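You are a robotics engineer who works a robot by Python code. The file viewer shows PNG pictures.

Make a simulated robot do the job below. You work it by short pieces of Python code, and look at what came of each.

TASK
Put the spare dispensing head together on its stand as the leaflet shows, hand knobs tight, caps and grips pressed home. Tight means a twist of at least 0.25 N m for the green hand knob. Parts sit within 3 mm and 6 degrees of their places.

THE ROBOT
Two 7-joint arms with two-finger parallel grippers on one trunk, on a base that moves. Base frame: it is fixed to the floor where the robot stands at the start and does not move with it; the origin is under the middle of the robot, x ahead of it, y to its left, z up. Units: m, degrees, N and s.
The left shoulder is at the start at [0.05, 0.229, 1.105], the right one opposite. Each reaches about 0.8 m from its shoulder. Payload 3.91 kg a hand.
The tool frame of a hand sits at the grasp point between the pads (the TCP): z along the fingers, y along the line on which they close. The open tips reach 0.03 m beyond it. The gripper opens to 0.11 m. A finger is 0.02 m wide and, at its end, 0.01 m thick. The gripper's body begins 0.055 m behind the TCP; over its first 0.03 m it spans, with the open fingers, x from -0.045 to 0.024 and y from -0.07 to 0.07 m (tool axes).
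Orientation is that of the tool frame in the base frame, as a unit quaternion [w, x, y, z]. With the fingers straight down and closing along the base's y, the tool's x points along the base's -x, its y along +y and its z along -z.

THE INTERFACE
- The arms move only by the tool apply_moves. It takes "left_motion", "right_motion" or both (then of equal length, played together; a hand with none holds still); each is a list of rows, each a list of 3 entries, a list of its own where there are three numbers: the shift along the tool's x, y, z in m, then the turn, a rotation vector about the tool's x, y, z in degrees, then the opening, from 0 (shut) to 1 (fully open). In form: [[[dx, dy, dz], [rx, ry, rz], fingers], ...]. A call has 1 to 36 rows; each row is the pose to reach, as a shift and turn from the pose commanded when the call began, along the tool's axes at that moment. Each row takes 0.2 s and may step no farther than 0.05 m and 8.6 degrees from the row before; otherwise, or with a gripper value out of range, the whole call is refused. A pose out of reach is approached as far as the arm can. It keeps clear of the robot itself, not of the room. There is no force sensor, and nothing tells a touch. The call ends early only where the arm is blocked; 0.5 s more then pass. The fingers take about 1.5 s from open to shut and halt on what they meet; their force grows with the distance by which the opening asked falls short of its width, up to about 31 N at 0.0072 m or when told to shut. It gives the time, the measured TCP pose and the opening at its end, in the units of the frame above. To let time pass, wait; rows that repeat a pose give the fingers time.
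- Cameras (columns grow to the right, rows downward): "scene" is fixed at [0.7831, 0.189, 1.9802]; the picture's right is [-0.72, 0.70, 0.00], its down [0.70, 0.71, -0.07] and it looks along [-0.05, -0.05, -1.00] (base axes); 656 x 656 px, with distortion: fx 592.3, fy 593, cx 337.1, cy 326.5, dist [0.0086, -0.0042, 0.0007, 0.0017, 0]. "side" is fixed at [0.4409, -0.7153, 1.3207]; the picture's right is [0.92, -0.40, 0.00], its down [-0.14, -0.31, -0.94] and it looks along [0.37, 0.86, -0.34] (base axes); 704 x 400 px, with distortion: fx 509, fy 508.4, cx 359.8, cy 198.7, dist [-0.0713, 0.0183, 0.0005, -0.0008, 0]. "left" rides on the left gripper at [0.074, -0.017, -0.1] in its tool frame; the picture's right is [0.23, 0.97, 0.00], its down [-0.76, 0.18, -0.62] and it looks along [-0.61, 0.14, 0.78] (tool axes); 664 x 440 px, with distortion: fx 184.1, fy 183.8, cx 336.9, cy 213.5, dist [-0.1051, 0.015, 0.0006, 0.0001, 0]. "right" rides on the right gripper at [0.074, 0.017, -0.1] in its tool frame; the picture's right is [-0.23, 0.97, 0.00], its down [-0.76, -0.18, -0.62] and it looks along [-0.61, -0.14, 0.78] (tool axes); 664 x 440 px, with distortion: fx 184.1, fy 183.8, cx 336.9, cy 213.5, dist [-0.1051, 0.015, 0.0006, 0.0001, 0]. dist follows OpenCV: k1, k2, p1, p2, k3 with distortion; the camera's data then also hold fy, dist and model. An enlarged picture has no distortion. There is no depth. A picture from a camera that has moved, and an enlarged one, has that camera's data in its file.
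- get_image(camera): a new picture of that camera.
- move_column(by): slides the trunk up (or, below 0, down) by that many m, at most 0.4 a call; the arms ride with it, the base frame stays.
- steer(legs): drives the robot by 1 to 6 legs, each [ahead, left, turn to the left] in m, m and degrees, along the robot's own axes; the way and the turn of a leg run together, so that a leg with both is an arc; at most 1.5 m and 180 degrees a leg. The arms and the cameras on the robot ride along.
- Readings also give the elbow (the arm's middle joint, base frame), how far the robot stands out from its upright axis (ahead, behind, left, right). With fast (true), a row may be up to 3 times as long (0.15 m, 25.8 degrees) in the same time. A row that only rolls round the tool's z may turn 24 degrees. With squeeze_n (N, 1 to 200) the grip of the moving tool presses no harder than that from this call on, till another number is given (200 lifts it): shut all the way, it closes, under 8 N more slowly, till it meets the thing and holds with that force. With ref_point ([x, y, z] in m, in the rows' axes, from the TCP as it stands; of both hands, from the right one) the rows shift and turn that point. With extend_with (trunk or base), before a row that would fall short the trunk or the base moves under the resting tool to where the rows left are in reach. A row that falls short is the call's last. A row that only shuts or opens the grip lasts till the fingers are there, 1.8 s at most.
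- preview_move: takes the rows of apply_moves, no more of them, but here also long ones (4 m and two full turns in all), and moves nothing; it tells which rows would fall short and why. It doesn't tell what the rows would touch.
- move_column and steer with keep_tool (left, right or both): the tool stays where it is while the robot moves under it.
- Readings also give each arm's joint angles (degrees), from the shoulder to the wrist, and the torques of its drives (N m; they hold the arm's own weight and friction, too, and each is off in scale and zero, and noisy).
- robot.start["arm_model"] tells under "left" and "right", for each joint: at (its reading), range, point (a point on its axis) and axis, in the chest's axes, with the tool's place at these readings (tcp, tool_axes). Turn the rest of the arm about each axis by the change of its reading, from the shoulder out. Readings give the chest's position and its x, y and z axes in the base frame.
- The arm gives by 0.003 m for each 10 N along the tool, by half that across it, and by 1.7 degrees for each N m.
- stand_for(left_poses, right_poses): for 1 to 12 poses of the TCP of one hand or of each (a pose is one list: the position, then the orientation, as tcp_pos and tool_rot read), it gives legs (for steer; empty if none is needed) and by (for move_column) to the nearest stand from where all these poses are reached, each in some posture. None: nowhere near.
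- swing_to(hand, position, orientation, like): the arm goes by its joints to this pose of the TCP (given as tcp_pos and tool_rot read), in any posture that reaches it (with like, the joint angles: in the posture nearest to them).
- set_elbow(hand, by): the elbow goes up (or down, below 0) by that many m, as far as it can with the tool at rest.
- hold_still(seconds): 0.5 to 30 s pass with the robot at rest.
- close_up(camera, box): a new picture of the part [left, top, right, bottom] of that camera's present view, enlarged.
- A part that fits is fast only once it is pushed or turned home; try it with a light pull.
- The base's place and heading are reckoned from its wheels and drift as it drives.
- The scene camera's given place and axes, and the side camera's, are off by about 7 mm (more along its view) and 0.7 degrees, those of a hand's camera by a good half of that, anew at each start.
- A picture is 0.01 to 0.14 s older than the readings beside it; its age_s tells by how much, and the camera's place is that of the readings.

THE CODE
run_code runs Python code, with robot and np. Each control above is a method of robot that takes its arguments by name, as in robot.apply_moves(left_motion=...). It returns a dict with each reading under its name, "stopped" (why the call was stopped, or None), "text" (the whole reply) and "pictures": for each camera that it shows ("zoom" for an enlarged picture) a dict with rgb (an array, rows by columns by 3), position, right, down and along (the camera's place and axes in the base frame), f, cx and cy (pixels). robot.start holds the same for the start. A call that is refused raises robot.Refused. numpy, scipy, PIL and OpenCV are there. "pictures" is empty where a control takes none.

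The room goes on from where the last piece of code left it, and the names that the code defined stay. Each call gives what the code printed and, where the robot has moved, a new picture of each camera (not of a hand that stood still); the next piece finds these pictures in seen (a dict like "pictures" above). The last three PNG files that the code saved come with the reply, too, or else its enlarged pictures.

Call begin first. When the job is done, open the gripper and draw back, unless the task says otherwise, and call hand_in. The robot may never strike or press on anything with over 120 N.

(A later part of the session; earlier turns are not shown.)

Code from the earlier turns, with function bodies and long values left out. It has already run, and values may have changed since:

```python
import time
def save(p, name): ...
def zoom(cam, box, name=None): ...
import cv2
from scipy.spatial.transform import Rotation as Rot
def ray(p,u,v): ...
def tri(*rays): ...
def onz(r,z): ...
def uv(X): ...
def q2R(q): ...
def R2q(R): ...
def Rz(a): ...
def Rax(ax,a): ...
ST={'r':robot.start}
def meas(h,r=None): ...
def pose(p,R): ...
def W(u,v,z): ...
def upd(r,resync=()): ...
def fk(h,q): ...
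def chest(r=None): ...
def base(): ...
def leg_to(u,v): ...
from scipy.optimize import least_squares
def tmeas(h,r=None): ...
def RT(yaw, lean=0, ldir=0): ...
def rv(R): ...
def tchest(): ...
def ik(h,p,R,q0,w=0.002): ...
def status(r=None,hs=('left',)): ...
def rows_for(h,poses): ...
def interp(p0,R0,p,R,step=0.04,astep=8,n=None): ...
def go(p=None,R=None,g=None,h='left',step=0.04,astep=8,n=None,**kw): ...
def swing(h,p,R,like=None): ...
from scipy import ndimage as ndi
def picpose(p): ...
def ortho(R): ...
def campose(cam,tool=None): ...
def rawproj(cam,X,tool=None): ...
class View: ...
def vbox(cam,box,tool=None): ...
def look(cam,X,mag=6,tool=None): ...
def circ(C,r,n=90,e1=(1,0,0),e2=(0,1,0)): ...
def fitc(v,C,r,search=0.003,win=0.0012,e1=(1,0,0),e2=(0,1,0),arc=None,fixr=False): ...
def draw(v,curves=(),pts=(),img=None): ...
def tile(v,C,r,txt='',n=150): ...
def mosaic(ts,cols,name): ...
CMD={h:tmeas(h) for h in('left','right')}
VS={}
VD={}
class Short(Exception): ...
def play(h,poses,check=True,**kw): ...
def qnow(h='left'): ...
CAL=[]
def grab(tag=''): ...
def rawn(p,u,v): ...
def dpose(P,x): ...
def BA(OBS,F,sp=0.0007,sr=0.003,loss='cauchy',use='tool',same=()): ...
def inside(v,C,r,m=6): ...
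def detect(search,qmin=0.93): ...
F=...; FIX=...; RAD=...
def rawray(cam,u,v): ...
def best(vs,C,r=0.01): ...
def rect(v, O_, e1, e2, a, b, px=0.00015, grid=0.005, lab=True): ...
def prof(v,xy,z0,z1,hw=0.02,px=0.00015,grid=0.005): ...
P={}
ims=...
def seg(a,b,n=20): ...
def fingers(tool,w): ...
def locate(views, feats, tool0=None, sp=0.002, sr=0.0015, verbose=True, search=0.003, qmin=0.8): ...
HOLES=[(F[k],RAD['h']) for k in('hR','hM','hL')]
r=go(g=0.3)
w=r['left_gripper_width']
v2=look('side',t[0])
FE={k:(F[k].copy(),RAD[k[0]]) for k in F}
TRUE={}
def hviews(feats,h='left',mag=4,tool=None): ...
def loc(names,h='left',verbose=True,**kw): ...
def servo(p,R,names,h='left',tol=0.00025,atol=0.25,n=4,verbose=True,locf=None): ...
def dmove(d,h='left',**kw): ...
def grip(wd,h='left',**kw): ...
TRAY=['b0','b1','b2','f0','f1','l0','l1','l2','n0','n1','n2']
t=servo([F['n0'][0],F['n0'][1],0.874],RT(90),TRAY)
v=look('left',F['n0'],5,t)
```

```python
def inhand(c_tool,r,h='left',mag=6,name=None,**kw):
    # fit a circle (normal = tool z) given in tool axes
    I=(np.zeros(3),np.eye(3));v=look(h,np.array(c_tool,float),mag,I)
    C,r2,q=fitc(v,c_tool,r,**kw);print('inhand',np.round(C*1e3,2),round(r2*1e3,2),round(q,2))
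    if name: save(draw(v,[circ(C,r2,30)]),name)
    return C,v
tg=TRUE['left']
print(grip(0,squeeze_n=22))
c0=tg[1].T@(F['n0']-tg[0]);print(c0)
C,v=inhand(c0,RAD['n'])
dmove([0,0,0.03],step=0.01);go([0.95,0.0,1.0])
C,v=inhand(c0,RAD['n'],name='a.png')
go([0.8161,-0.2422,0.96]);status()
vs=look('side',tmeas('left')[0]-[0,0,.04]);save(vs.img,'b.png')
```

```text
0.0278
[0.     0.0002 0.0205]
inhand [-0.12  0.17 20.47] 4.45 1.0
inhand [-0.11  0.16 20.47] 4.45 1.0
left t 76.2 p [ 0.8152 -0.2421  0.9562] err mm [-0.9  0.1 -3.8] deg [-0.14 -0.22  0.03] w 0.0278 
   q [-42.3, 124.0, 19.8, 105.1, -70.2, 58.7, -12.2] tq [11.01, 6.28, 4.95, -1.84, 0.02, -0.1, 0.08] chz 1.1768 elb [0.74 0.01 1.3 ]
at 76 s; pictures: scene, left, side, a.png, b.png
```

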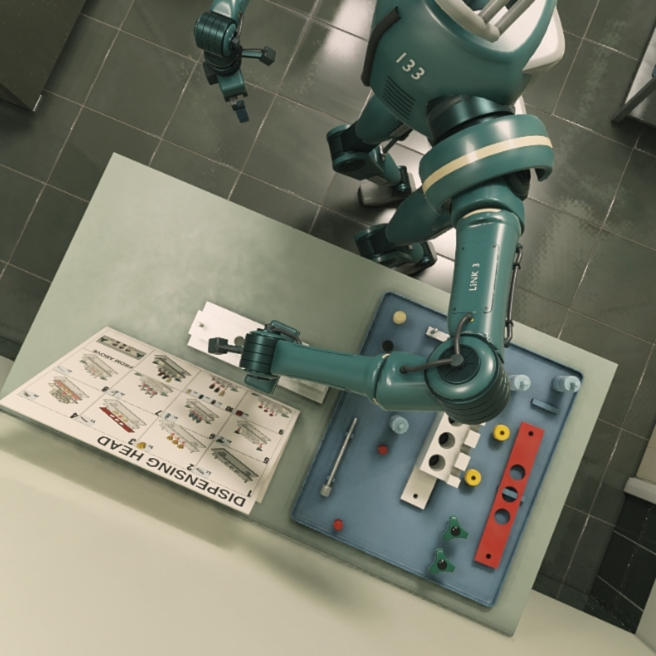

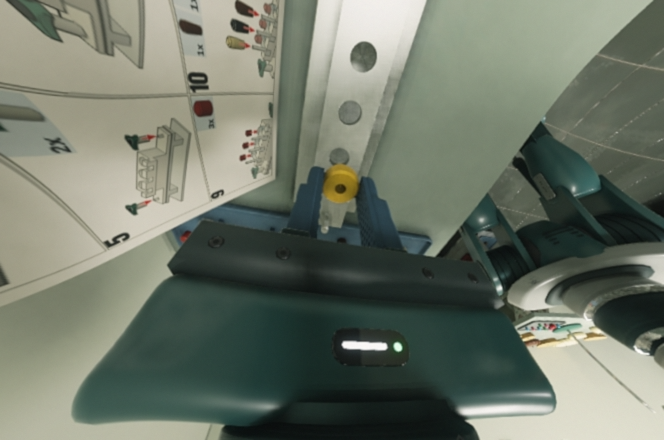

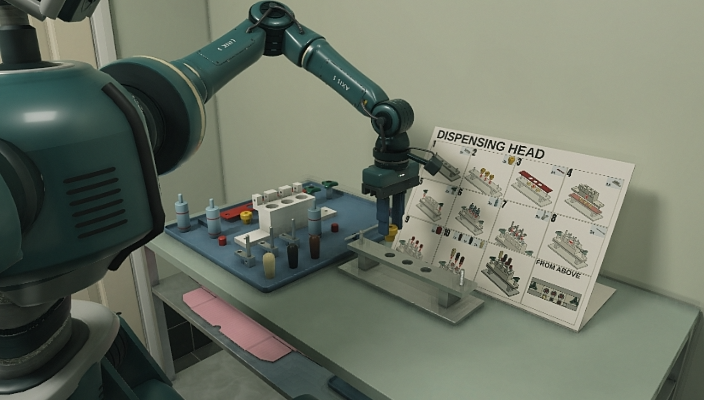

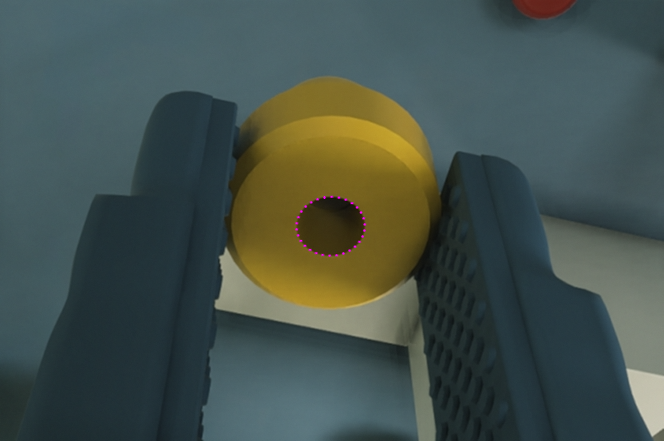

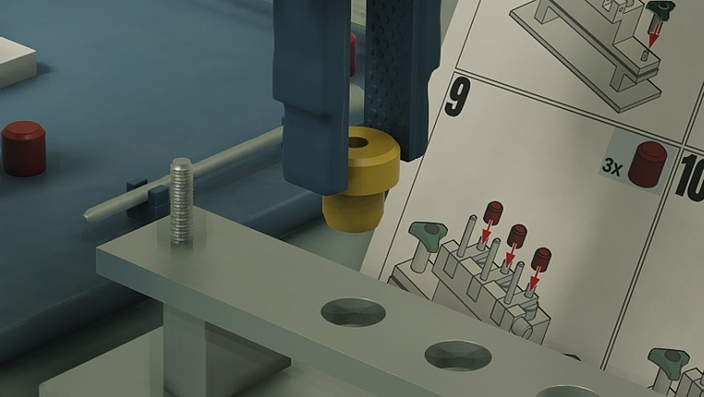

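```python
def boxocc(o,X,boxes,shrink=0.0):
    # boxes: (centre,R,half). True where the sight line from o to X is cut
    occ=np.zeros(len(X),bool)
    for c,R,hf in boxes:
        a=(o-c)@R;d=(X-o)@R;d=np.where(np.abs(d)<1e-9,1e-9,d);hf=np.array(hf)
        t1=(-hf-a)/d;t2=(hf-a)/d;tn=np.minimum(t1,t2).max(1);tf=np.maximum(t1,t2).min(1)
        occ|=(tn<tf)&(tf>0)&(tn<1-0.0015/np.linalg.norm(d,axis=1))
    return occ
def handboxes(tool,w):
    p,R=tool;B=[]
    for s_ in(-1,1):
        B.append((p+R@[0,s_*(w/2+.005),.015],R,[.0112,.0062,.016]));B.append((p+R@[0,s_*(w/2+.009),-.028],R,[.012,.011,.030]))
    B.append((p+R@[-.0105,0,-.07],R,[.036,.075,.0165]));B.append((p+R@[-.0105,0,-.13],R,[.04,.09,.045]))
    return B
def efit(views,curves,x0,sig,wins=(0.0015,0.0007,0.0004),setx=None,occ=None,name=None,verbose=True,gmin=1.2):
    # curves(x,v) -> list of polylines (3D); setx(x) updates the views' poses
    x0=np.array(x0,float);x=x0.copy();sig=np.array(sig,float)
    for win in wins:
        if setx:setx(x)
        data=[]
        for v in views:
            cs=curves(x,v)
            if not len(cs): continue
            X=np.vstack(cs);o,R=v.pose();dep=(X-o)@R[:,2];Pp=v.proj(X)
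            Tn=np.vstack([np.gradient(v.proj(c),axis=0) for c in cs]);N=np.c_[-Tn[:,1],Tn[:,0]];N/=np.linalg.norm(N,axis=1,keepdims=True)+1e-12
            h_,w_=v.img.shape[:2];pxm=v.f/np.maximum(dep,1e-3)
            ok=(dep>0.02)&(Pp[:,0]>6)&(Pp[:,1]>6)&(Pp[:,0]<w_-6)&(Pp[:,1]<h_-6)
            if occ: ok&=~boxocc(o,X,occ(x,v))
            idx=np.where(ok)[0]
            if not len(idx):continue
            wp=np.maximum(win*pxm[idx],2.5);tt=np.linspace(-1,1,33)[None]*(wp[:,None]+2)
            Tt=np.c_[N[idx,1],-N[idx,0]];img=v.img.astype(np.float32);pr=0
            for k in(-2,-1,0,1,2):
                Q=(Pp[idx,None]+tt[...,None]*N[idx,None]+k*Tt[:,None]).astype(np.float32)
                pr=pr+cv2.remap(img,Q[...,0],Q[...,1],cv2.INTER_LINEAR,borderMode=cv2.BORDER_REPLICATE)/5
            st=tt[:,1]-tt[:,0]
            G=np.linalg.norm(ndi.gaussian_filter1d(pr,float(np.clip(0.7/np.median(st),0.6,4)),axis=1,order=1,mode='nearest'),axis=2)/st[:,None]
            Gw=G*np.exp(-0.5*(np.linspace(-1,1,33)/1.0)**2);pk=(G[:,1:-1]>=G[:,:-2])&(G[:,1:-1]>=G[:,2:])
            k=np.argmax(Gw[:,1:-1]*pk,1)+1;ii=np.arange(len(idx));y0,y1,y2=G[ii,k-1],G[ii,k],G[ii,k+1]
            off=tt[ii,k]+st*np.clip(0.5*(y0-y2)/(y0-2*y1+y2-1e-9),-1,1);g=(y1>gmin)&pk[ii,k-1]
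            data.append((v,idx[g],(Pp[idx]+off[:,None]*N[idx])[g],N[idx][g],pxm[idx][g],np.minimum(y1[g]/5,1)))
        def f(x,raw=False):
            if setx:setx(x)
            e=[]
            for v,idx,Q,N,pxm,wt in data:
                d=((v.proj(np.vstack(curves(x,v))[idx])-Q)*N).sum(1)/pxm
                if raw:e.append(d);continue
                s0=max(win/5,0.0001);d=d/s0;e.append(wt*np.sign(d)*np.sqrt(np.log1p(d*d)))
            return np.concatenate(e) if raw else np.concatenate(e+[(x-x0)/sig])
        s=least_squares(f,x,x_scale=sig,diff_step=None,max_nfev=25);x=s.x
    d=f(x,True);sd=np.sqrt(np.diag(np.linalg.inv(s.jac.T@s.jac)))
    ST['efit']=dict(n=len(d),inl=float(np.mean(np.abs(d)<0.0002)),sd=sd)
    if verbose: print('efit n',len(d),'inl %.2f'%np.mean(np.abs(d)<0.0002),'x',np.round(x*1e3,2),'sd',np.round(sd*1e3,2))
    if name:
        ims=[]
        for v,idx,Q,N,pxm,wt in data[:4]:
            im=draw(v,[np.vstack(curves(x,v))[idx]]);ims.append(cv2.resize(im,(int(im.shape[1]*397/im.shape[0]),397),interpolation=cv2.INTER_AREA))
        if len(ims)>2:
            ims=[np.pad(a,((0,0),(0,704-a.shape[1]),(0,0))) for a in ims];mosaic(ims,2,name)
        else: save(np.hstack(ims),name)
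    return x
def line(a,b,sp=0.003,m=0.001):
    a=np.array(a,float);b=np.array(b,float);L=np.linalg.norm(b-a);d=(b-a)/L
    return seg(a+d*m,b-d*m,max(3,int(L/sp)))
def lineN(a,b,n): return np.linspace(np.array(a,float),np.array(b,float),n+2)[1:-1]
def rectc(x0,x1,y0,y1,z,nx=12,ny=12):
    return [lineN((x0,y0,z),(x0,y1,z),ny),lineN((x1,y0,z),(x1,y1,z),ny),lineN((x0,y0,z),(x1,y0,z),nx),lineN((x0,y1,z),(x1,y1,z),nx)]
def xf(cs,p,R): return [c@R.T+p for c in cs]
def sil(a,b,r,o,n=10,r2=None):
    a=np.array(a,float);b=np.array(b,float);nn=np.cross(b-a,(a+b)/2-o);nn/=np.linalg.norm(nn);r2=r if r2 is None else r2
    return [lineN(a+s_*r*nn,b+s_*r2*nn,n) for s_ in(-1,1)]
# stand frame: origin at the middle hole, x deep, y left
SY=np.degrees(np.arctan2(-(F['hL'][0]-F['hR'][0]),F['hL'][1]-F['hR'][1]));SO=F['hM'].copy();SR=Rz(SY);print(SY)
v=VS['stand']
for px in [(72,175),(31,264),(591,397),(555,488)]: print((v.onz(*px,SO[2])-SO)@SR)
for px in [(104,141),(29,306),(619,362),(545,532)]: print((v.onz(*px,0.831)-SO)@SR)
views=[VS['standL'],VS['standR'],VD[4],VD[5]]+[v for i in(8,9,10,11,12,15) for v in CAL[i]['views']]
def cv_(x,v):
    R=Rz(SY+np.degrees(x[2]));o=(v.pose()[0]-SO)@R
    cs=rectc(-x[3],x[3],-x[4],x[4],0,12,60)
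    for s_ in(-1,1): cs+=sil((0,s_*x[5],0.004),(0,s_*x[5],0.025),x[6],o)
    for k in(-1,0,1): cs.append(circ((0,k*x[7],0),x[8],30))
    return xf(cs,SO+[x[0],x[1],0],R)
x=efit(views,cv_,[0,0,0,.024,.138,.1217,.004,.0439,.0107],[.001,.001,.01,.002,.002,.001,.0003,.001,.001],occ=lambda x,v:handboxes(v.tool,0.11) if v.cam=='left' else [],name='a.png')
```

```text
0.6816485211033958
[-0.0234 -0.139   0.    ]
[ 0.0245 -0.1393  0.    ]
[-0.0246  0.1385  0.    ]
[0.0228 0.14   0.    ]
[-0.0461 -0.1429 -0.0443]
[ 0.046  -0.143  -0.0443]
[-0.0469  0.1438 -0.0443]
[ 0.0465  0.1435 -0.0443]
efit n 3371 inl 0.88 x [  0.05   0.02  -0.01  23.95 139.5  121.65   3.9   43.93  10.63] sd [0.   0.   0.05 0.   0.02 0.01 0.01 0.01 0.  ]
at 76 s; pictures: a.png
```

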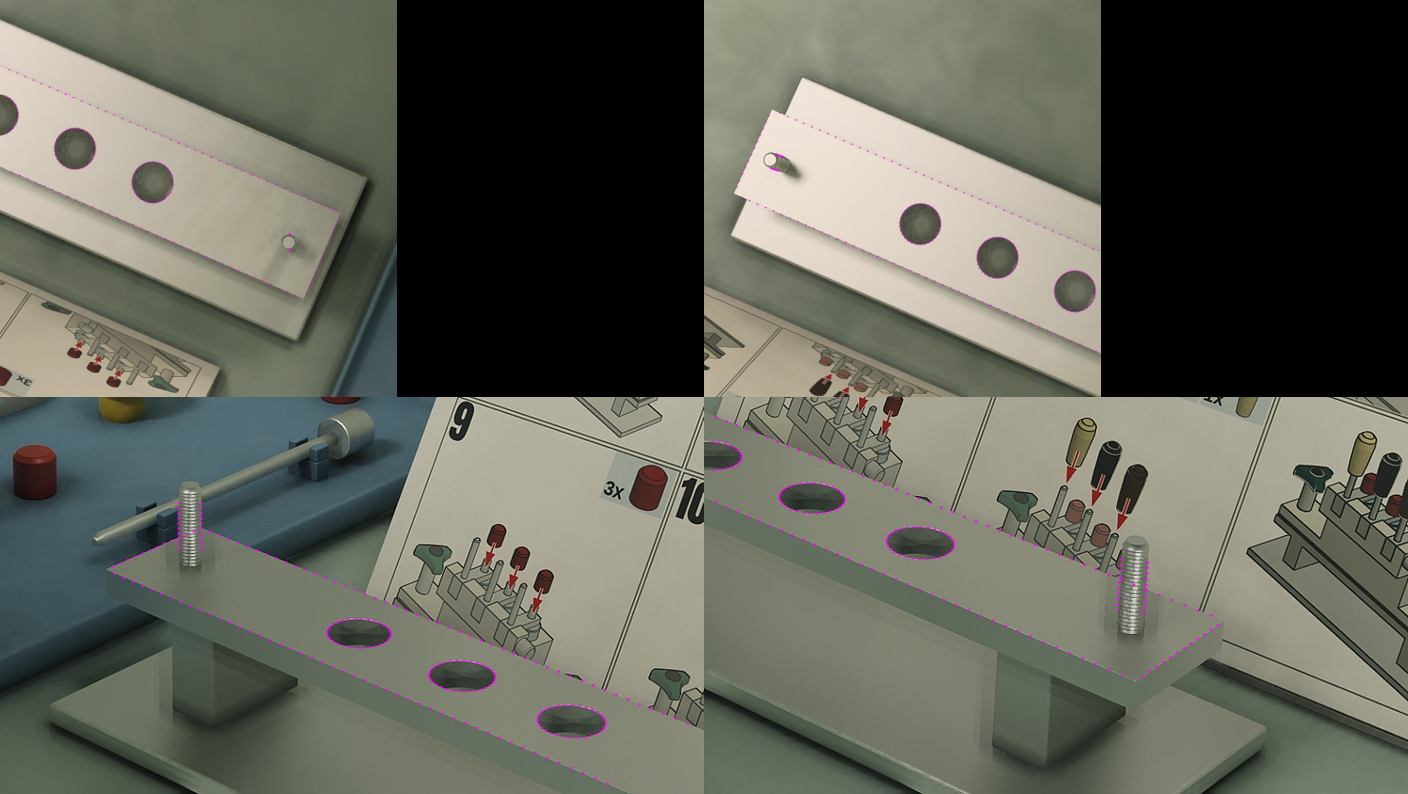

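```python
SO=SO+[0.00005,0.00002,0];PITCH=0.04393;STUD=0.12165
def SP(x,y,z=0): return SO+SR@np.array([x,y,z],float)
MODEL={'holes':[-1,0,1],'noz':[],'plate':True,'studs':[-1,1]}
HELD=[]   # boxes in tool axes (centre, half)
def stand_curves(o):
    o=(o-SO)@SR;cs=[]
    if MODEL['plate']: cs+=rectc(-.02395,.02395,-.1395,.1395,0,14,70)
    for s_ in MODEL['studs']: cs+=sil((0,s_*STUD,0.005),(0,s_*STUD,0.025),0.0039,o)
    for k in MODEL['holes']: cs.append(circ((0,k*PITCH,0),0.01063,36))
    return xf(cs,SO,SR)
def stand_occ():
    return [(SP(0,k*PITCH,0.006),SR,[.015,.015,.007]) for k in MODEL['noz']]
TILES=[[245,5,425,125],[245,110,425,230],[100,70,280,190],[390,110,570,230]]
def eloc(curvef=None,occf=None,h='left',tiles=None,name=None,verbose=False,wins=(0.002,0.0008,0.0004)):
    curvef=curvef or stand_curves;occf=occf or stand_occ
    t0=tmeas(h);vs=[vbox(h,b,t0) for b in (tiles or TILES)];w=ST['r'][h+'_gripper_width'];ST['vs']=vs
    cs=curvef(campose(h,t0)[0])
    B=handboxes(t0,w)+[(t0[0]+t0[1]@np.array(c),t0[1],hf) for c,hf in HELD]+occf()
    def setx(x):
        t=dpose(t0,x)
        for v in vs:v.tool=t
    x=efit(vs,lambda x,v:cs,np.zeros(6),[.0007]*3+[.0013]*3,wins=wins,setx=setx,occ=lambda x,v:B,name=name,verbose=verbose)
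    setx(x);TRUE[h]=dpose(t0,x)
    if ST['efit']['inl']<0.55 or np.abs(x[:3]).max()>0.002: print('WARN loc',ST['efit'],x)
    return TRUE[h]
HELD=[([0,0,.034],[.015,.015,.015])]
t0_=time.time();t=eloc(name='a.png',verbose=True);print(time.time()-t0_,t[0])
RS=lambda yaw:RT(yaw+SY)
cn=np.array([-0.0001,0.00016,0.0483])
go(SP(0,PITCH,0.008)-RS(90)@cn,RS(90),step=0.01)
t=servo(SP(0,PITCH,0.003)-RS(90)@cn,RS(90),None,locf=eloc,tol=0.0002) if False else None
go(SP(0,PITCH,0.005)-RS(90)@cn,RS(90),step=0.01)
t=servo(SP(0,PITCH,0.003)-RS(90)@cn,RS(90),None,locf=eloc,tol=0.0002)
b=t[0]+t[1]@cn
vs=look('side',b);save(draw(vs,[circ(b+[0,0,.0278],.0044,16),circ(b+[0,0,.0155],.0145,40),circ(b+[0,0,.003],.0098,30)]),'b.png');status()
```

```text
efit n 199 inl 0.88 x [ 0.56  0.26  0.3  -1.81  0.73 -0.01] sd [0.09 0.06 0.06 0.7  1.14 0.2 ]
4.179090261459351 [ 0.8158 -0.2418  0.9565]
  servo 0 [ 0.04 -1.17 -1.76] [ 0.13 -0.09  0.26]
  servo 1 [0.1  0.44 0.09] [ 0.05 -0.15 -0.23]
  servo 2 [0.28 0.51 0.2 ] [-0.09  0.3  -0.22]
  servo 3 [ 0.62 -0.55  0.45] [0.07 0.01 0.29]
  servo 4 [-0.95  0.61 -0.84] [-0.44 -0.37 -0.23]
left t 79.9 p [ 0.8169 -0.2431  0.9265] err mm [-0.4 -0.1 -1.1] deg [0.31 0.25 0.14] w 0.0278 
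   q [-47.6, 125.4, 19.8, 103.6, -71.0, 54.6, -10.9] tq [10.35, 6.03, 4.78, -1.57, -0.1, -0.07, 0.17] chz 1.1768 elb [ 0.75 -0.    1.29]
at 80 s; pictures: scene, left, side, a.png, b.png
```

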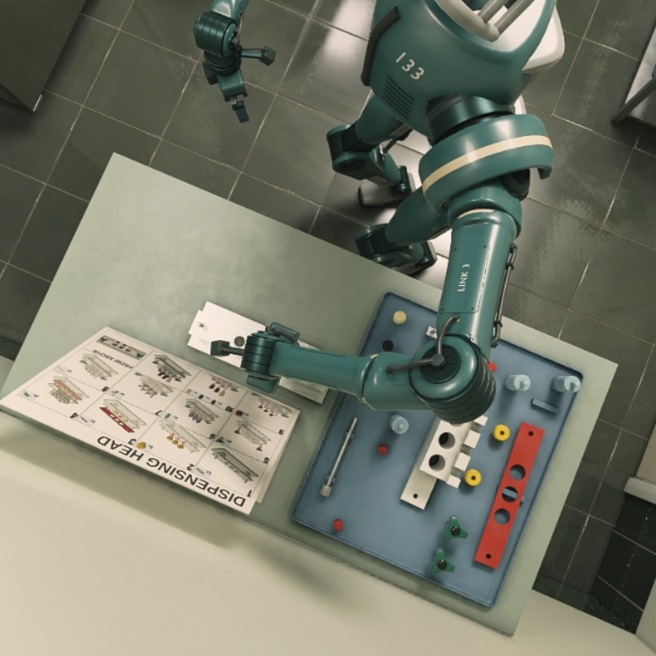

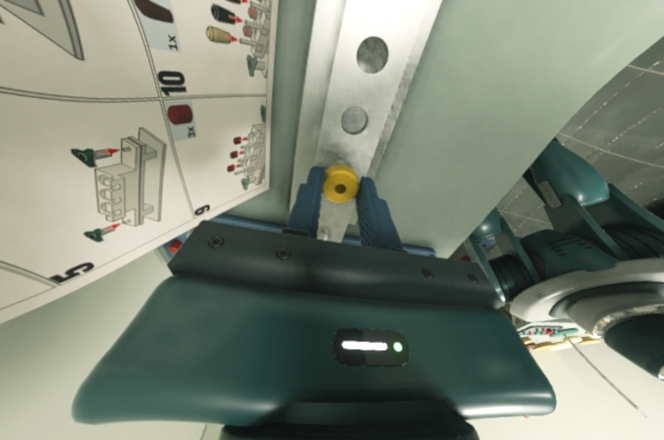

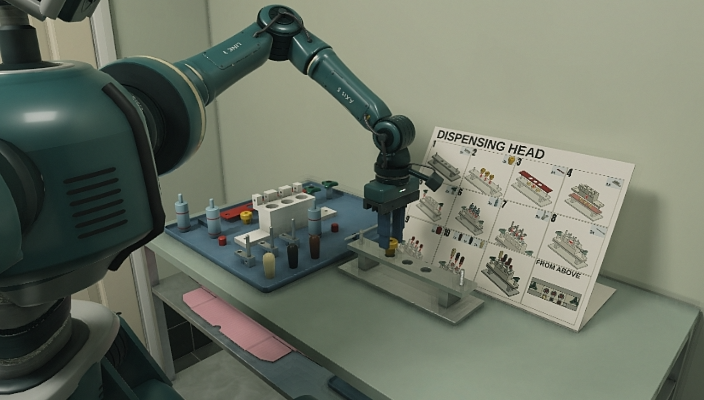

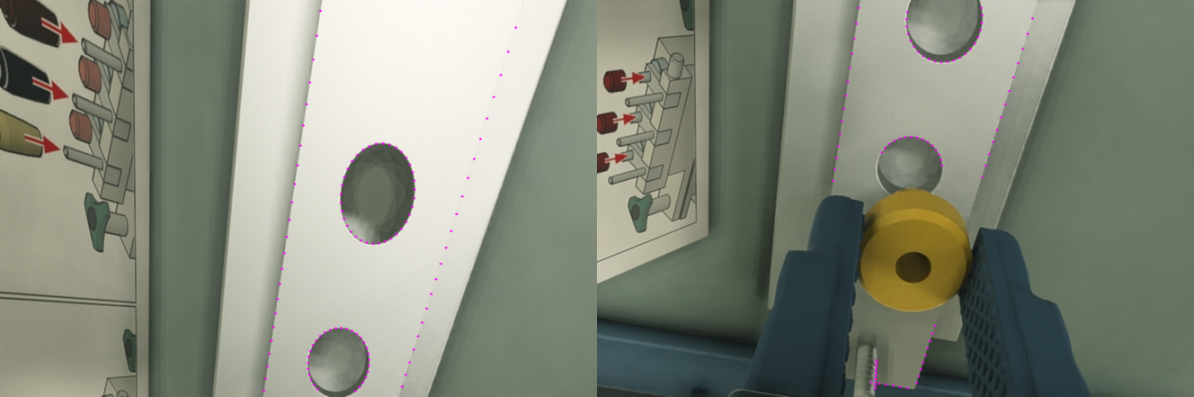

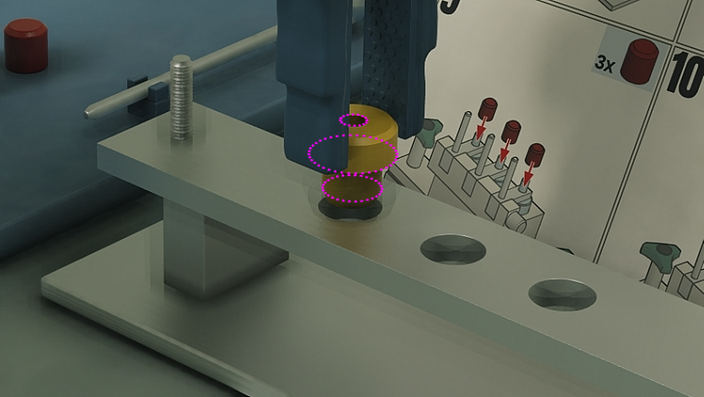

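```python
dmove([0,0,0.004])
def rep(tag):
    t=eloc(tiles=TILES[:2]);print(tag,'t',ST['r']['t'],'true-cmd',np.round((t[0]-CMD['left'][0])*1e3,2),np.round(rv(t[1]@CMD['left'][1].T),2),qnow(),ST['r']['chest position'][2]);return t
def hold(s):
    ST['r']=robot.hold_still(seconds=s)
rep('up')
hold(1);rep('hold1');hold(2);rep('hold2')
go(check=False);rep('zero');go(check=False,n=4);rep('zero4')
for i in range(4): dmove([0.0003,0,0],check=False);rep('+u')
for i in range(4): dmove([-0.0003,0,0],check=False);rep('-u')
for i in range(3): dmove([0,0.0003,0],check=False);hold(1);rep('+v h')
for i in range(3): dmove([0,-0.0003,0],check=False);hold(1);rep('-v h')
save(np.zeros((8,8,3),np.uint8),'z.png')
```

```text
up t 80.5 true-cmd [-0.21  0.49 -0.7 ] [0.03 0.22 0.15] [-46.9 125.3  19.8 103.8 -70.9  55.  -11. ] 1.1768
hold1 t 81.5 true-cmd [-0.18  0.39 -0.57] [0.02 0.22 0.14] [-46.9 125.3  19.8 103.8 -70.9  55.  -11. ] 1.1768
hold2 t 83.5 true-cmd [-0.2   0.39 -0.61] [0.03 0.22 0.15] [-46.9 125.3  19.8 103.8 -70.9  55.  -11. ] 1.1768
zero t 83.7 true-cmd [-0.18  0.39 -0.56] [0.02 0.22 0.14] [-46.9 125.3  19.8 103.8 -70.9  55.  -11. ] 1.1768
zero4 t 84.6 true-cmd [-0.2   0.38 -0.59] [0.04 0.22 0.15] [-46.9 125.3  19.8 103.8 -70.9  55.  -11. ] 1.1768
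+u t 84.9 true-cmd [-0.47  0.38 -0.56] [0.03 0.22 0.14] [-46.9 125.3  19.8 103.8 -70.9  55.  -11. ] 1.1768
+u t 85.6 true-cmd [ 0.18  0.74 -0.58] [0.03 0.21 0.15] [-46.9 125.3  19.8 103.6 -70.8  55.1 -11.2] 1.1768
+u t 85.9 true-cmd [-0.56  0.52 -0.6 ] [0.02 0.21 0.15] [-46.9 125.3  19.8 103.7 -70.8  55.1 -11.1] 1.1768
+u t 86.3 true-cmd [ 0.07  0.78 -0.53] [0.02 0.21 0.12] [-46.9 125.3  19.8 103.5 -70.8  55.1 -11.3] 1.1768
-u t 86.6 true-cmd [ 0.36  0.94 -0.67] [0.03 0.21 0.15] [-47.  125.3  19.8 103.5 -70.8  55.1 -11.3] 1.1768
-u t 87.1 true-cmd [-0.38  0.66 -0.83] [0.03 0.21 0.16] [-47.  125.3  19.8 103.7 -70.8  55.  -11.1] 1.1768
-u t 87.4 true-cmd [-0.05  0.57 -0.77] [0.02 0.21 0.14] [-46.9 125.3  19.8 103.7 -70.8  55.  -11.1] 1.1768
-u t 87.9 true-cmd [0.46 0.39 0.33] [0.01 0.21 0.14] [-46.8 125.3  19.8 103.7 -70.8  55.2 -11.1] 1.1768
+v h t 89.3 true-cmd [-0.12  1.08  0.3 ] [0.01 0.21 0.15] [-46.6 125.2  19.6 103.9 -70.9  55.2 -11.1] 1.1768
+v h t 90.6 true-cmd [-0.11  0.76  0.34] [0.01 0.21 0.14] [-46.6 125.2  19.6 103.9 -70.9  55.2 -11.1] 1.1768
+v h t 92.3 true-cmd [-0.37  0.95 -0.3 ] [0.02 0.21 0.14] [-46.6 125.1  19.5 104.  -71.   55.1 -11. ] 1.1768
-v h t 93.5 true-cmd [-0.36  1.25 -0.2 ] [-0.    0.2   0.13] [-46.6 125.1  19.5 104.  -71.   55.1 -11. ] 1.1768
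-v h t 95.0 true-cmd [ 0.05  0.62 -0.28] [0.02 0.21 0.13] [-46.8 125.3  19.7 103.8 -70.9  55.1 -11.1] 1.1768
-v h t 96.3 true-cmd [ 0.04  0.93 -0.27] [0.02 0.21 0.13] [-46.8 125.3  19.7 103.8 -70.9  55.1 -11.1] 1.1768
at 96 s; pictures: scene, left, side, z.png
```

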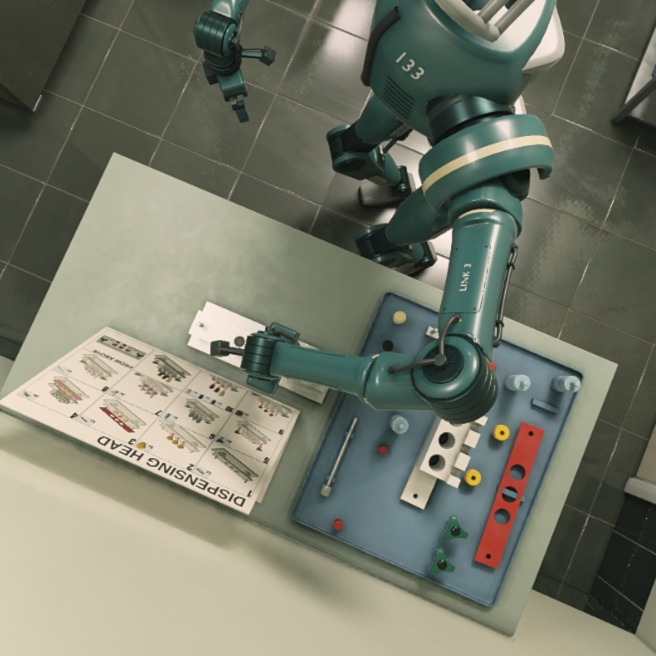

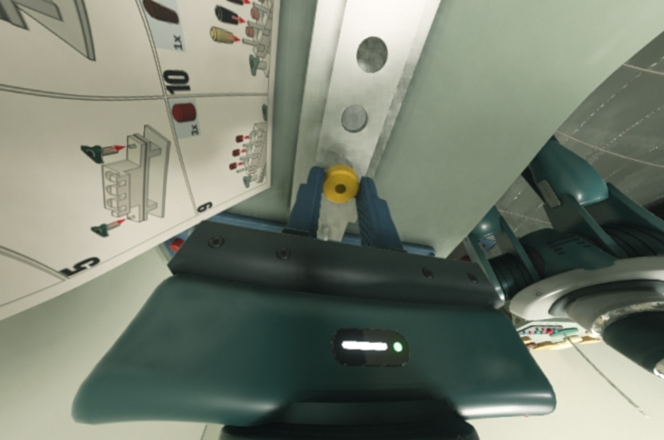

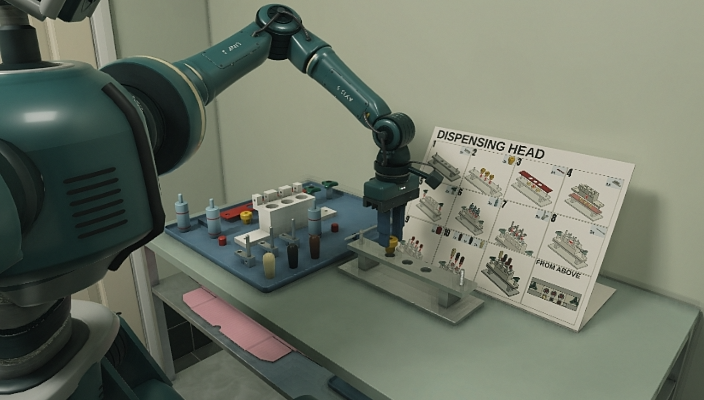

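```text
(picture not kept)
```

```python
def servo(p,R,locf=None,h='left',tol=0.0003,ztol=0.0007,atol=0.45,n=8,verbose=True,pt=None):
    # p: wanted place of the tool point pt (tool axes)
    p=np.array(p,float);pt=np.zeros(3) if pt is None else np.array(pt,float);locf=locf or eloc;log=[]
    for i in range(n+1):
        t=locf();e=p-(t[0]+t[1]@pt);a=rv(R@t[1].T);log.append('%.2f'%(np.linalg.norm(e[:2])*1e3))
        if (np.linalg.norm(e[:2])<tol and abs(e[2])<ztol and np.linalg.norm(a)<atol) or i==n: break
        assert np.linalg.norm(e)<0.008 and np.linalg.norm(a)<4,(e,a)
        d=np.where(np.abs(e)>0.001,e-np.sign(e)*0.0003,e*0.7)
        if abs(e[2])<ztol*0.6:d[2]=0
        p0,R0=CMD[h];Rn=Rot.from_rotvec(np.radians(a)*0.8).as_matrix()@R0 if np.linalg.norm(a)>=atol else R0
        go(p0+R0@pt+d-Rn@pt,Rn,h=h,check=False)
    if verbose: print(' servo',' '.join(log),'-> left',np.round(e*1e3,2),np.round(a,2))
    return t
def where(pt,locf=None,ref=None):
    t=(locf or eloc)();X=t[0]+t[1]@np.array(pt,float);c=CMD['left'][0]+CMD['left'][1]@np.array(pt,float)
    print(' at',np.round(((X-SO)@SR-(0 if ref is None else np.array(ref)))*1e3,2),'true-cmd',np.round((X-c)*1e3,2),'tilt',np.round(rv(t[1]@CMD['left'][1].T),2),'tq',ST['r']['left_joint torques'][:4]);return (X-SO)@SR
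E2=lambda:eloc(tiles=TILES[:2])
dmove([0,0,-0.004],check=False)
servo(SP(0,PITCH,0.002),RS(90),E2,pt=cn)
for dz in(0.005,0.005,0.005):
    dmove([0,0,-dz],check=False,step=0.003);X=where(cn,E2,[0,PITCH,0])
C,v=inhand(c0,RAD['n'])
save(look('side',SP(0,PITCH,0.01)).img,'b.png')
```

```text
servo 1.55 0.10 -> left [0.09 0.03 0.13] [ 0.08  0.03 -0.24]
 at [-0.24  0.22 -3.03] true-cmd [-0.14  0.37  0.2 ] tilt [0.04 0.15 0.32] tq [10.72, 5.86, 4.91, -1.49]
 at [-0.38  0.22 -7.56] true-cmd [-0.28  0.38  0.67] tilt [0.04 0.15 0.31] tq [10.69, 5.69, 4.76, -1.37]
 at [ -0.29   0.25 -12.96] true-cmd [-0.19  0.41  0.27] tilt [0.04 0.15 0.31] tq [10.77, 5.59, 4.74, -1.43]
inhand [-0.22  0.18 20.47] 4.45 1.0
at 100 s; pictures: scene, left, side, b.png
```

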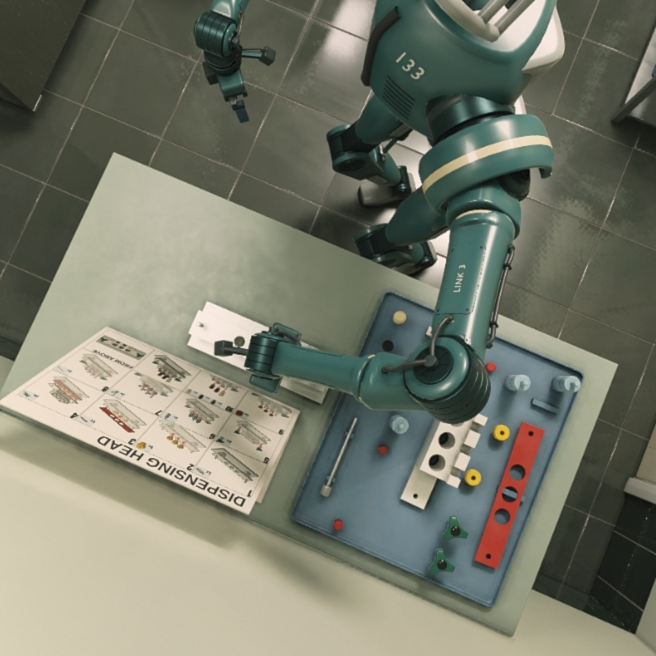

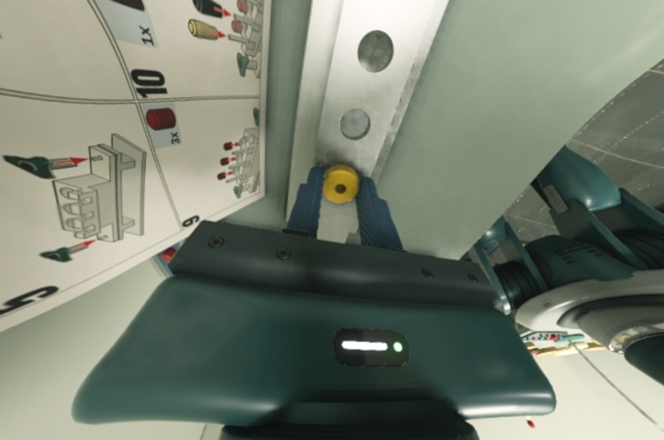

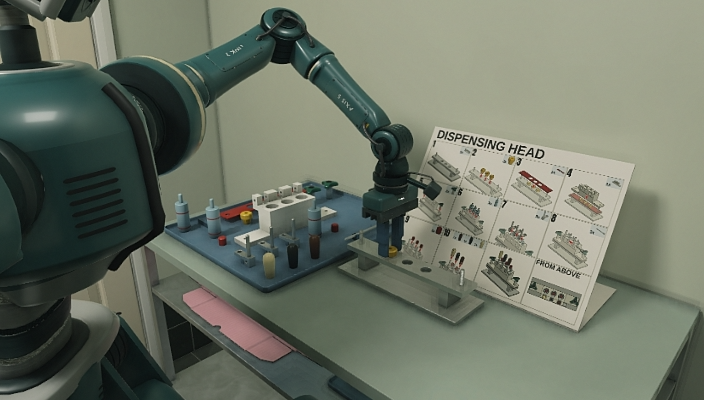

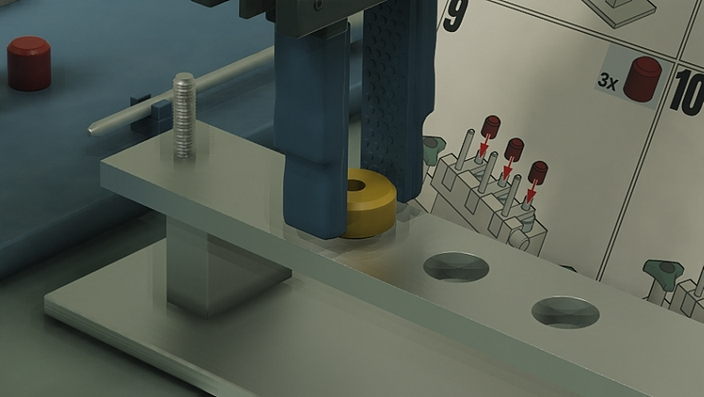

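```python
for dz in(0.002,0.002):
    dmove([0,0,-dz],check=False);X=where(cn,E2,[0,PITCH,0])
grip(0.044);HELD=[];dmove([0,0,0.03],step=0.01)
MODEL['holes']=[-1,0];MODEL['noz']=[1]
def topcheck(C,r,views=None):
    t=eloc(tiles=TILES[:2]);a=look('left',C,6,t);b=look('side',C);out=[]
    for v in(a,b):
        C2,r2,q=fitc(v,C,r,search=0.002);out.append(v.ray(*v.proj(C2)))
    X,e=tri(*out);print('top at',np.round((X-SO)@SR*1e3,2),'miss',np.round(e[0]*1e3,2));return X
topcheck(SP(0,PITCH,0.012),0.0044)
def pick_noz(n):
    go([0.82,-0.2,1.0] if CMD['left'][0][1]<-0.1 else None);go([0.85,0.0,1.02],RT(90));go([F[n][0],F[n][1],1.0]);go([F[n][0],F[n][1],0.92],step=0.02)
    servo([F[n][0],F[n][1],0.92],RT(90),lambda:loc(TRAY,verbose=False),tol=0.0008,ztol=.0015)
TRAY.remove('n0');pick_noz('n1');status()
save(look('side',F['n1']+[0,0,0.08],3).img,'a.png')
```

```text
at [ -0.27   0.33 -15.18] true-cmd [-0.18  0.49  0.05] tilt [0.05 0.15 0.31] tq [10.82, 5.69, 4.76, -1.43]
 at [  0.03  -0.48 -15.32] true-cmd [ 0.14 -0.32  1.91] tilt [0.03 0.16 0.29] tq [8.86, 5.31, 4.51, -1.34]
top at [-0.   43.62 12.09] miss 0.04
 servo 0.97 0.94 0.75 -> left [-0.11  0.74 -0.38] [ 0.24 -0.01  0.16]
left t 107.9 p [0.8719 0.177  0.9195] err mm [ 2.4  0.2 -0.5] deg [-0.25 -0.03 -0.17] w 0.044 
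   q [40.9, 119.5, -85.7, 86.5, -59.6, 54.3, -82.1] tq [-0.44, 11.24, 4.1, -2.0, -0.04, -0.15, 0.15] chz 1.1726 elb [0.62 0.19 1.28]
at 108 s; pictures: scene, left, side, a.png
```

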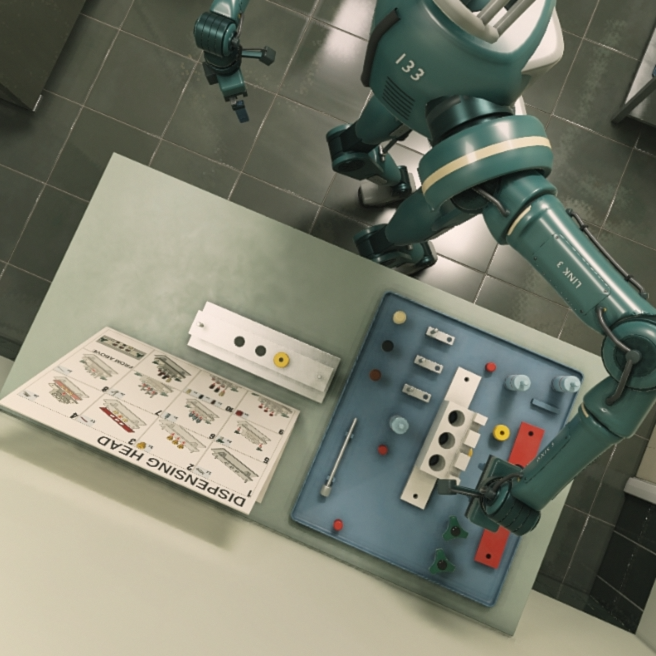

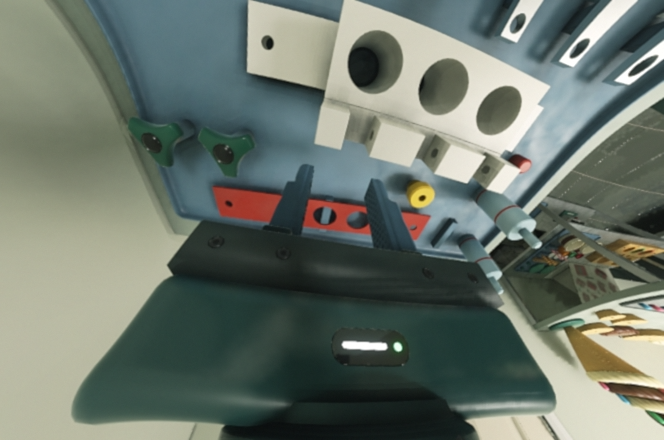

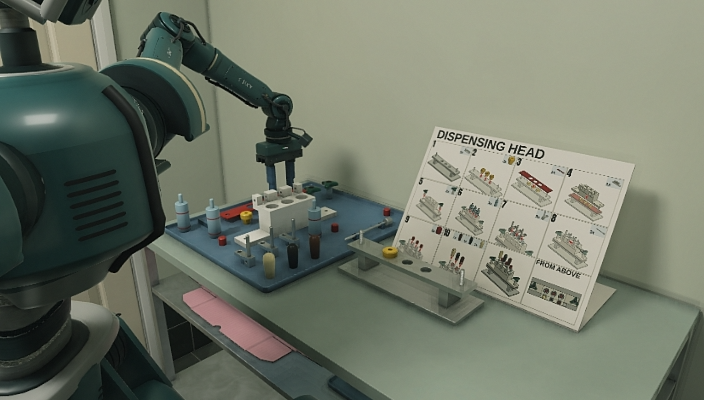

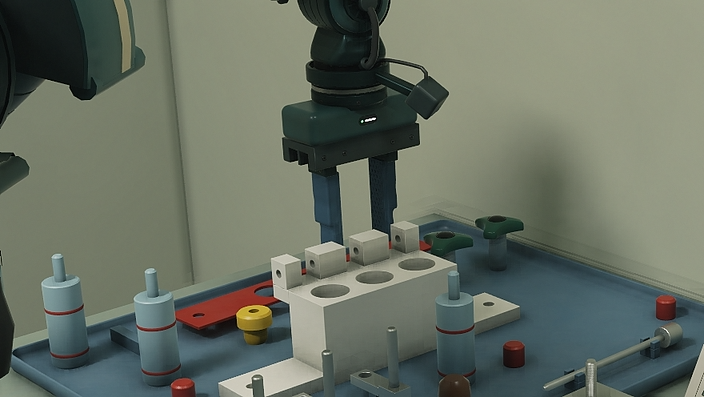

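```python
LT=lambda:loc(TRAY,verbose=False)
def take_noz(n):
    global HELD
    go([CMD['left'][0][0],CMD['left'][0][1],0.874],step=0.012)
    tg=servo([F[n][0],F[n][1],0.874],RT(90),LT,tol=0.0005)
    print('w',grip(0,squeeze_n=22));c0=tg[1].T@(F[n]-tg[0]);print(c0)
    dmove([0,0,0.04],step=0.01);dmove([0,0,0.09],step=0.03)
    C,v=inhand(c0,0.00445,name='a.png');TRAY.remove(n);HELD=[([0,0,.034],[.015,.015,.015])]
    return C+[0,0,0.0278]
def put_noz(k,cn):
    global HELD
    go([0.85,0.0,1.02]);go(SP(0,k*PITCH,0.10));go(SP(0,k*PITCH,0.008)-RS(90)@cn,RS(90),step=0.02)
    servo(SP(0,k*PITCH,0.003),RS(90),E2,pt=cn)
    for dz in(0.006,0.006,0.005):
        dmove([0,0,-dz],check=False,step=0.003);X=where(cn,E2,[0,k*PITCH,0])
    assert X[2]<-0.0125
    dmove([0,0,-0.0163-X[2]],check=False);X=where(cn,E2,[0,k*PITCH,0])
    grip(0.044);HELD=[];dmove([0,0,0.03],step=0.01)
    MODEL['holes'].remove(k);MODEL['noz'].append(k)
    topcheck(SP(0,k*PITCH,0.012),0.0044)
cn=take_noz('n1')
```

```text
servo 0.53 0.55 0.75 0.69 0.93 0.54 1.37 0.45 -> left [-0.45 -0.07 -0.47] [ 0.26 -0.05  0.16]
w 0.0001
[-0.      0.0004  0.0206]
inhand [-0.51  3.12 20.64] 3.77 0.45
at 116 s; pictures: scene, left, side, a.png
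```

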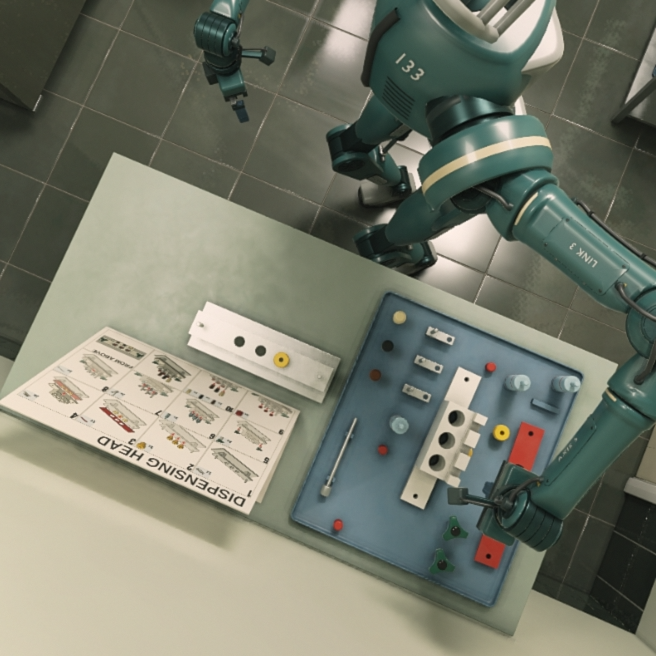

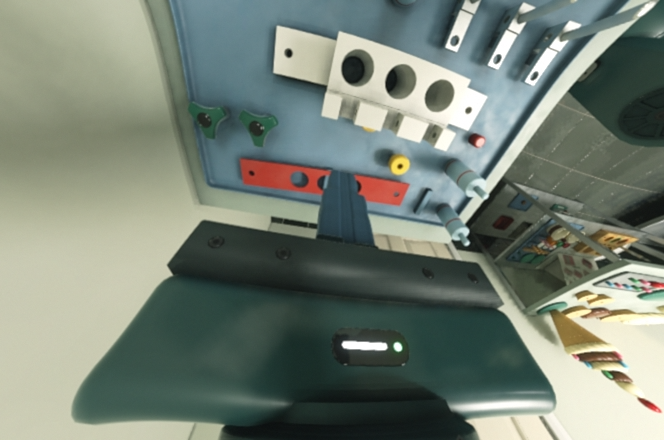

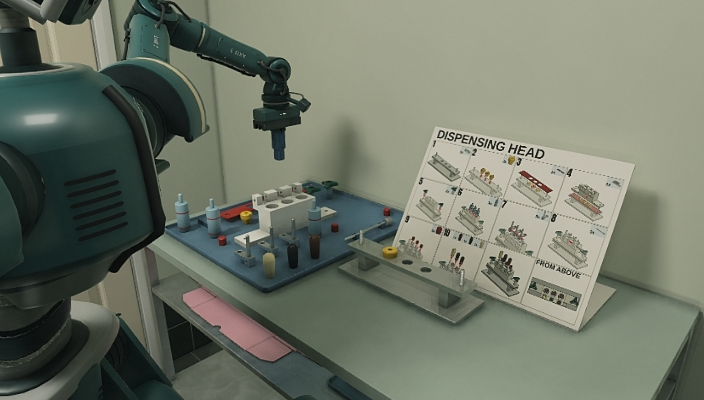

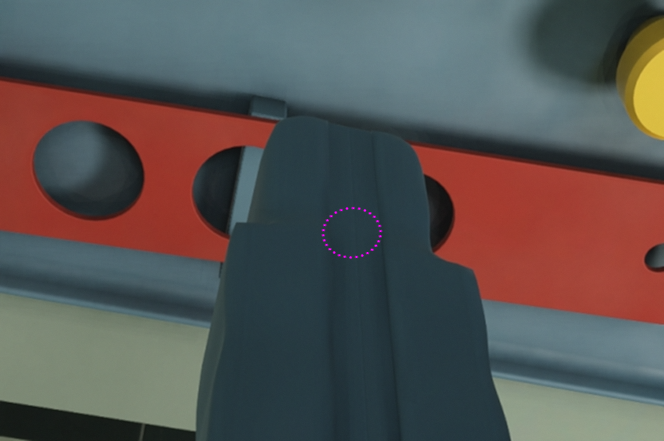

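```python
TRAY=[k for k in TRAY if k!='n1'];HELD=[]
grip(0.044)
go([0.83,0.16,1.0],RT(180))
t=loc(TRAY)
v=look('left',[0.82,0.155,0.85],4,t);save(v.img,'a.png');VN=v
go([0.83,0.19,1.0],RT(235));t=loc(TRAY);status()
v2=look('left',[0.82,0.155,0.85],4,t);save(v2.img,'b.png')
```

```text
locate n 5 cost 5.3 d [ 0.42 -1.52 -0.93] [ 0.03 -0.1   0.05]
locate n 6 cost 4.4 d [-0.36 -1.64 -0.1 ] [-0.03 -0.04 -0.1 ]
left t 121.8 p [0.8297 0.1901 1.0006] err mm [-0.3  0.1  0.6] deg [-0.    0.    0.25] w 0.0436 
   q [11.3, 137.2, -80.6, 95.7, -24.8, 46.1, 40.3] tq [0.39, 12.07, 1.85, -3.67, -0.12, 0.04, 0.04] chz 1.1754 elb [0.61 0.12 1.39]
at 122 s; pictures: scene, left, side, a.png, b.png
```

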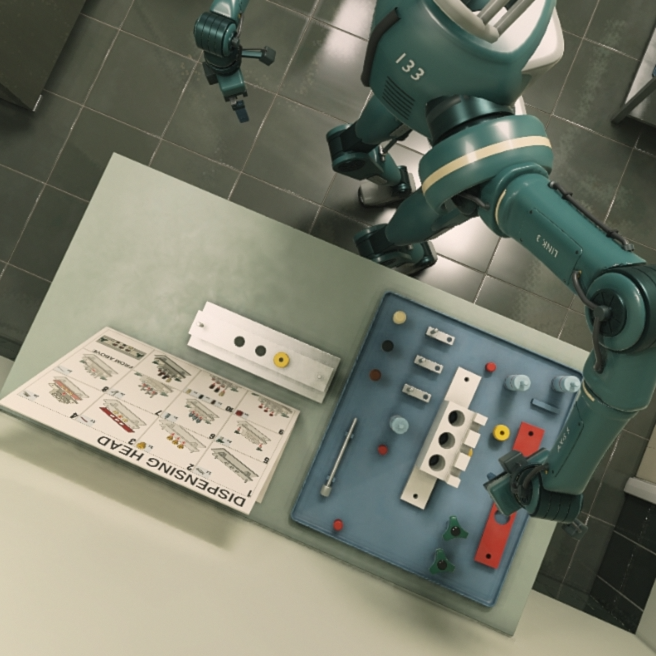

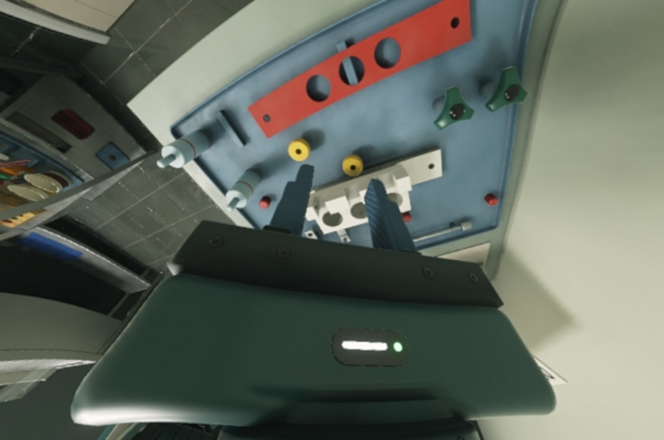

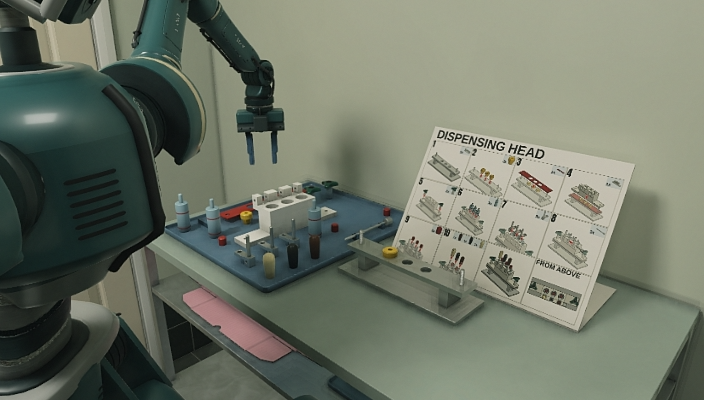

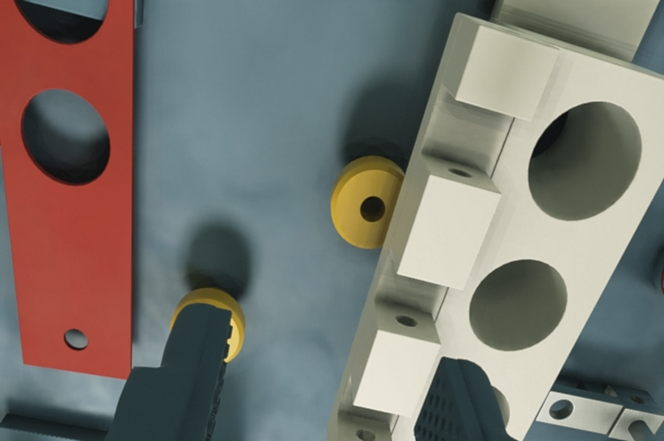

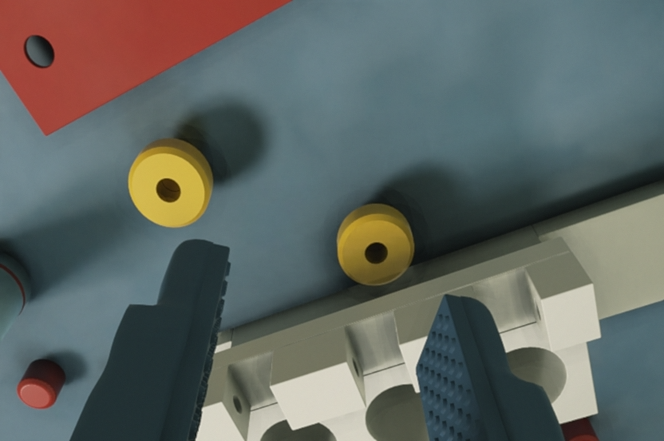

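```python
X,e=tri(VN.ray(373,209),v2.ray(376,252));print(X,e)
X=v2.onz(376,252,0.8538);C,r_,q=fitc(v2,X,0.0044);print(C,r_,q);N1=C
for n in TRAY:
    out=[]
    for cam in('scene','side'):
        v=look(cam,F[n]);C,r_,q=fitc(v,F[n],RAD[n[0]],search=0.003);out.append((np.round((C-F[n])[:2]*1e3,2),round(q,2)))
    print(n,out)
save(draw(v2,[circ(N1,.0044,12),circ(F['n2'],.0044,12)]),'a.png')
```

```text
[0.8334 0.1425 0.8529] [0.00019448225994228276, 0.00019448225994203003]
[0.8335 0.1428 0.8538] 0.004362991673986979 1.0
b0 [(array([-0.02, -0.04]), 1.0), (array([0.09, 0.05]), 0.93)]
b1 [(array([-0.04, -0.08]), 1.0), (array([-0.  , -0.03]), 0.97)]
b2 [(array([0.04, 0.09]), 1.0), (array([-0.16, -0.25]), 0.97)]
f0 [(array([-0.  ,  0.06]), 1.0), (array([-0.06,  0.12]), 0.97)]
f1 [(array([-0.  , -0.06]), 1.0), (array([0.14, 0.26]), 0.93)]
l0 [(array([-0.06, -0.05]), 1.0), (array([ 0.03, -0.13]), 0.86)]
l1 [(array([0.  , 0.06]), 1.0), (array([0.16, 0.02]), 0.88)]
l2 [(array([0.  , 0.03]), 1.0), (array([ 0.03, -0.16]), 0.95)]
n2 [(array([0.  , 0.08]), 1.0), (array([0.2 , 0.22]), 0.89)]
at 122 s; pictures: a.png
```

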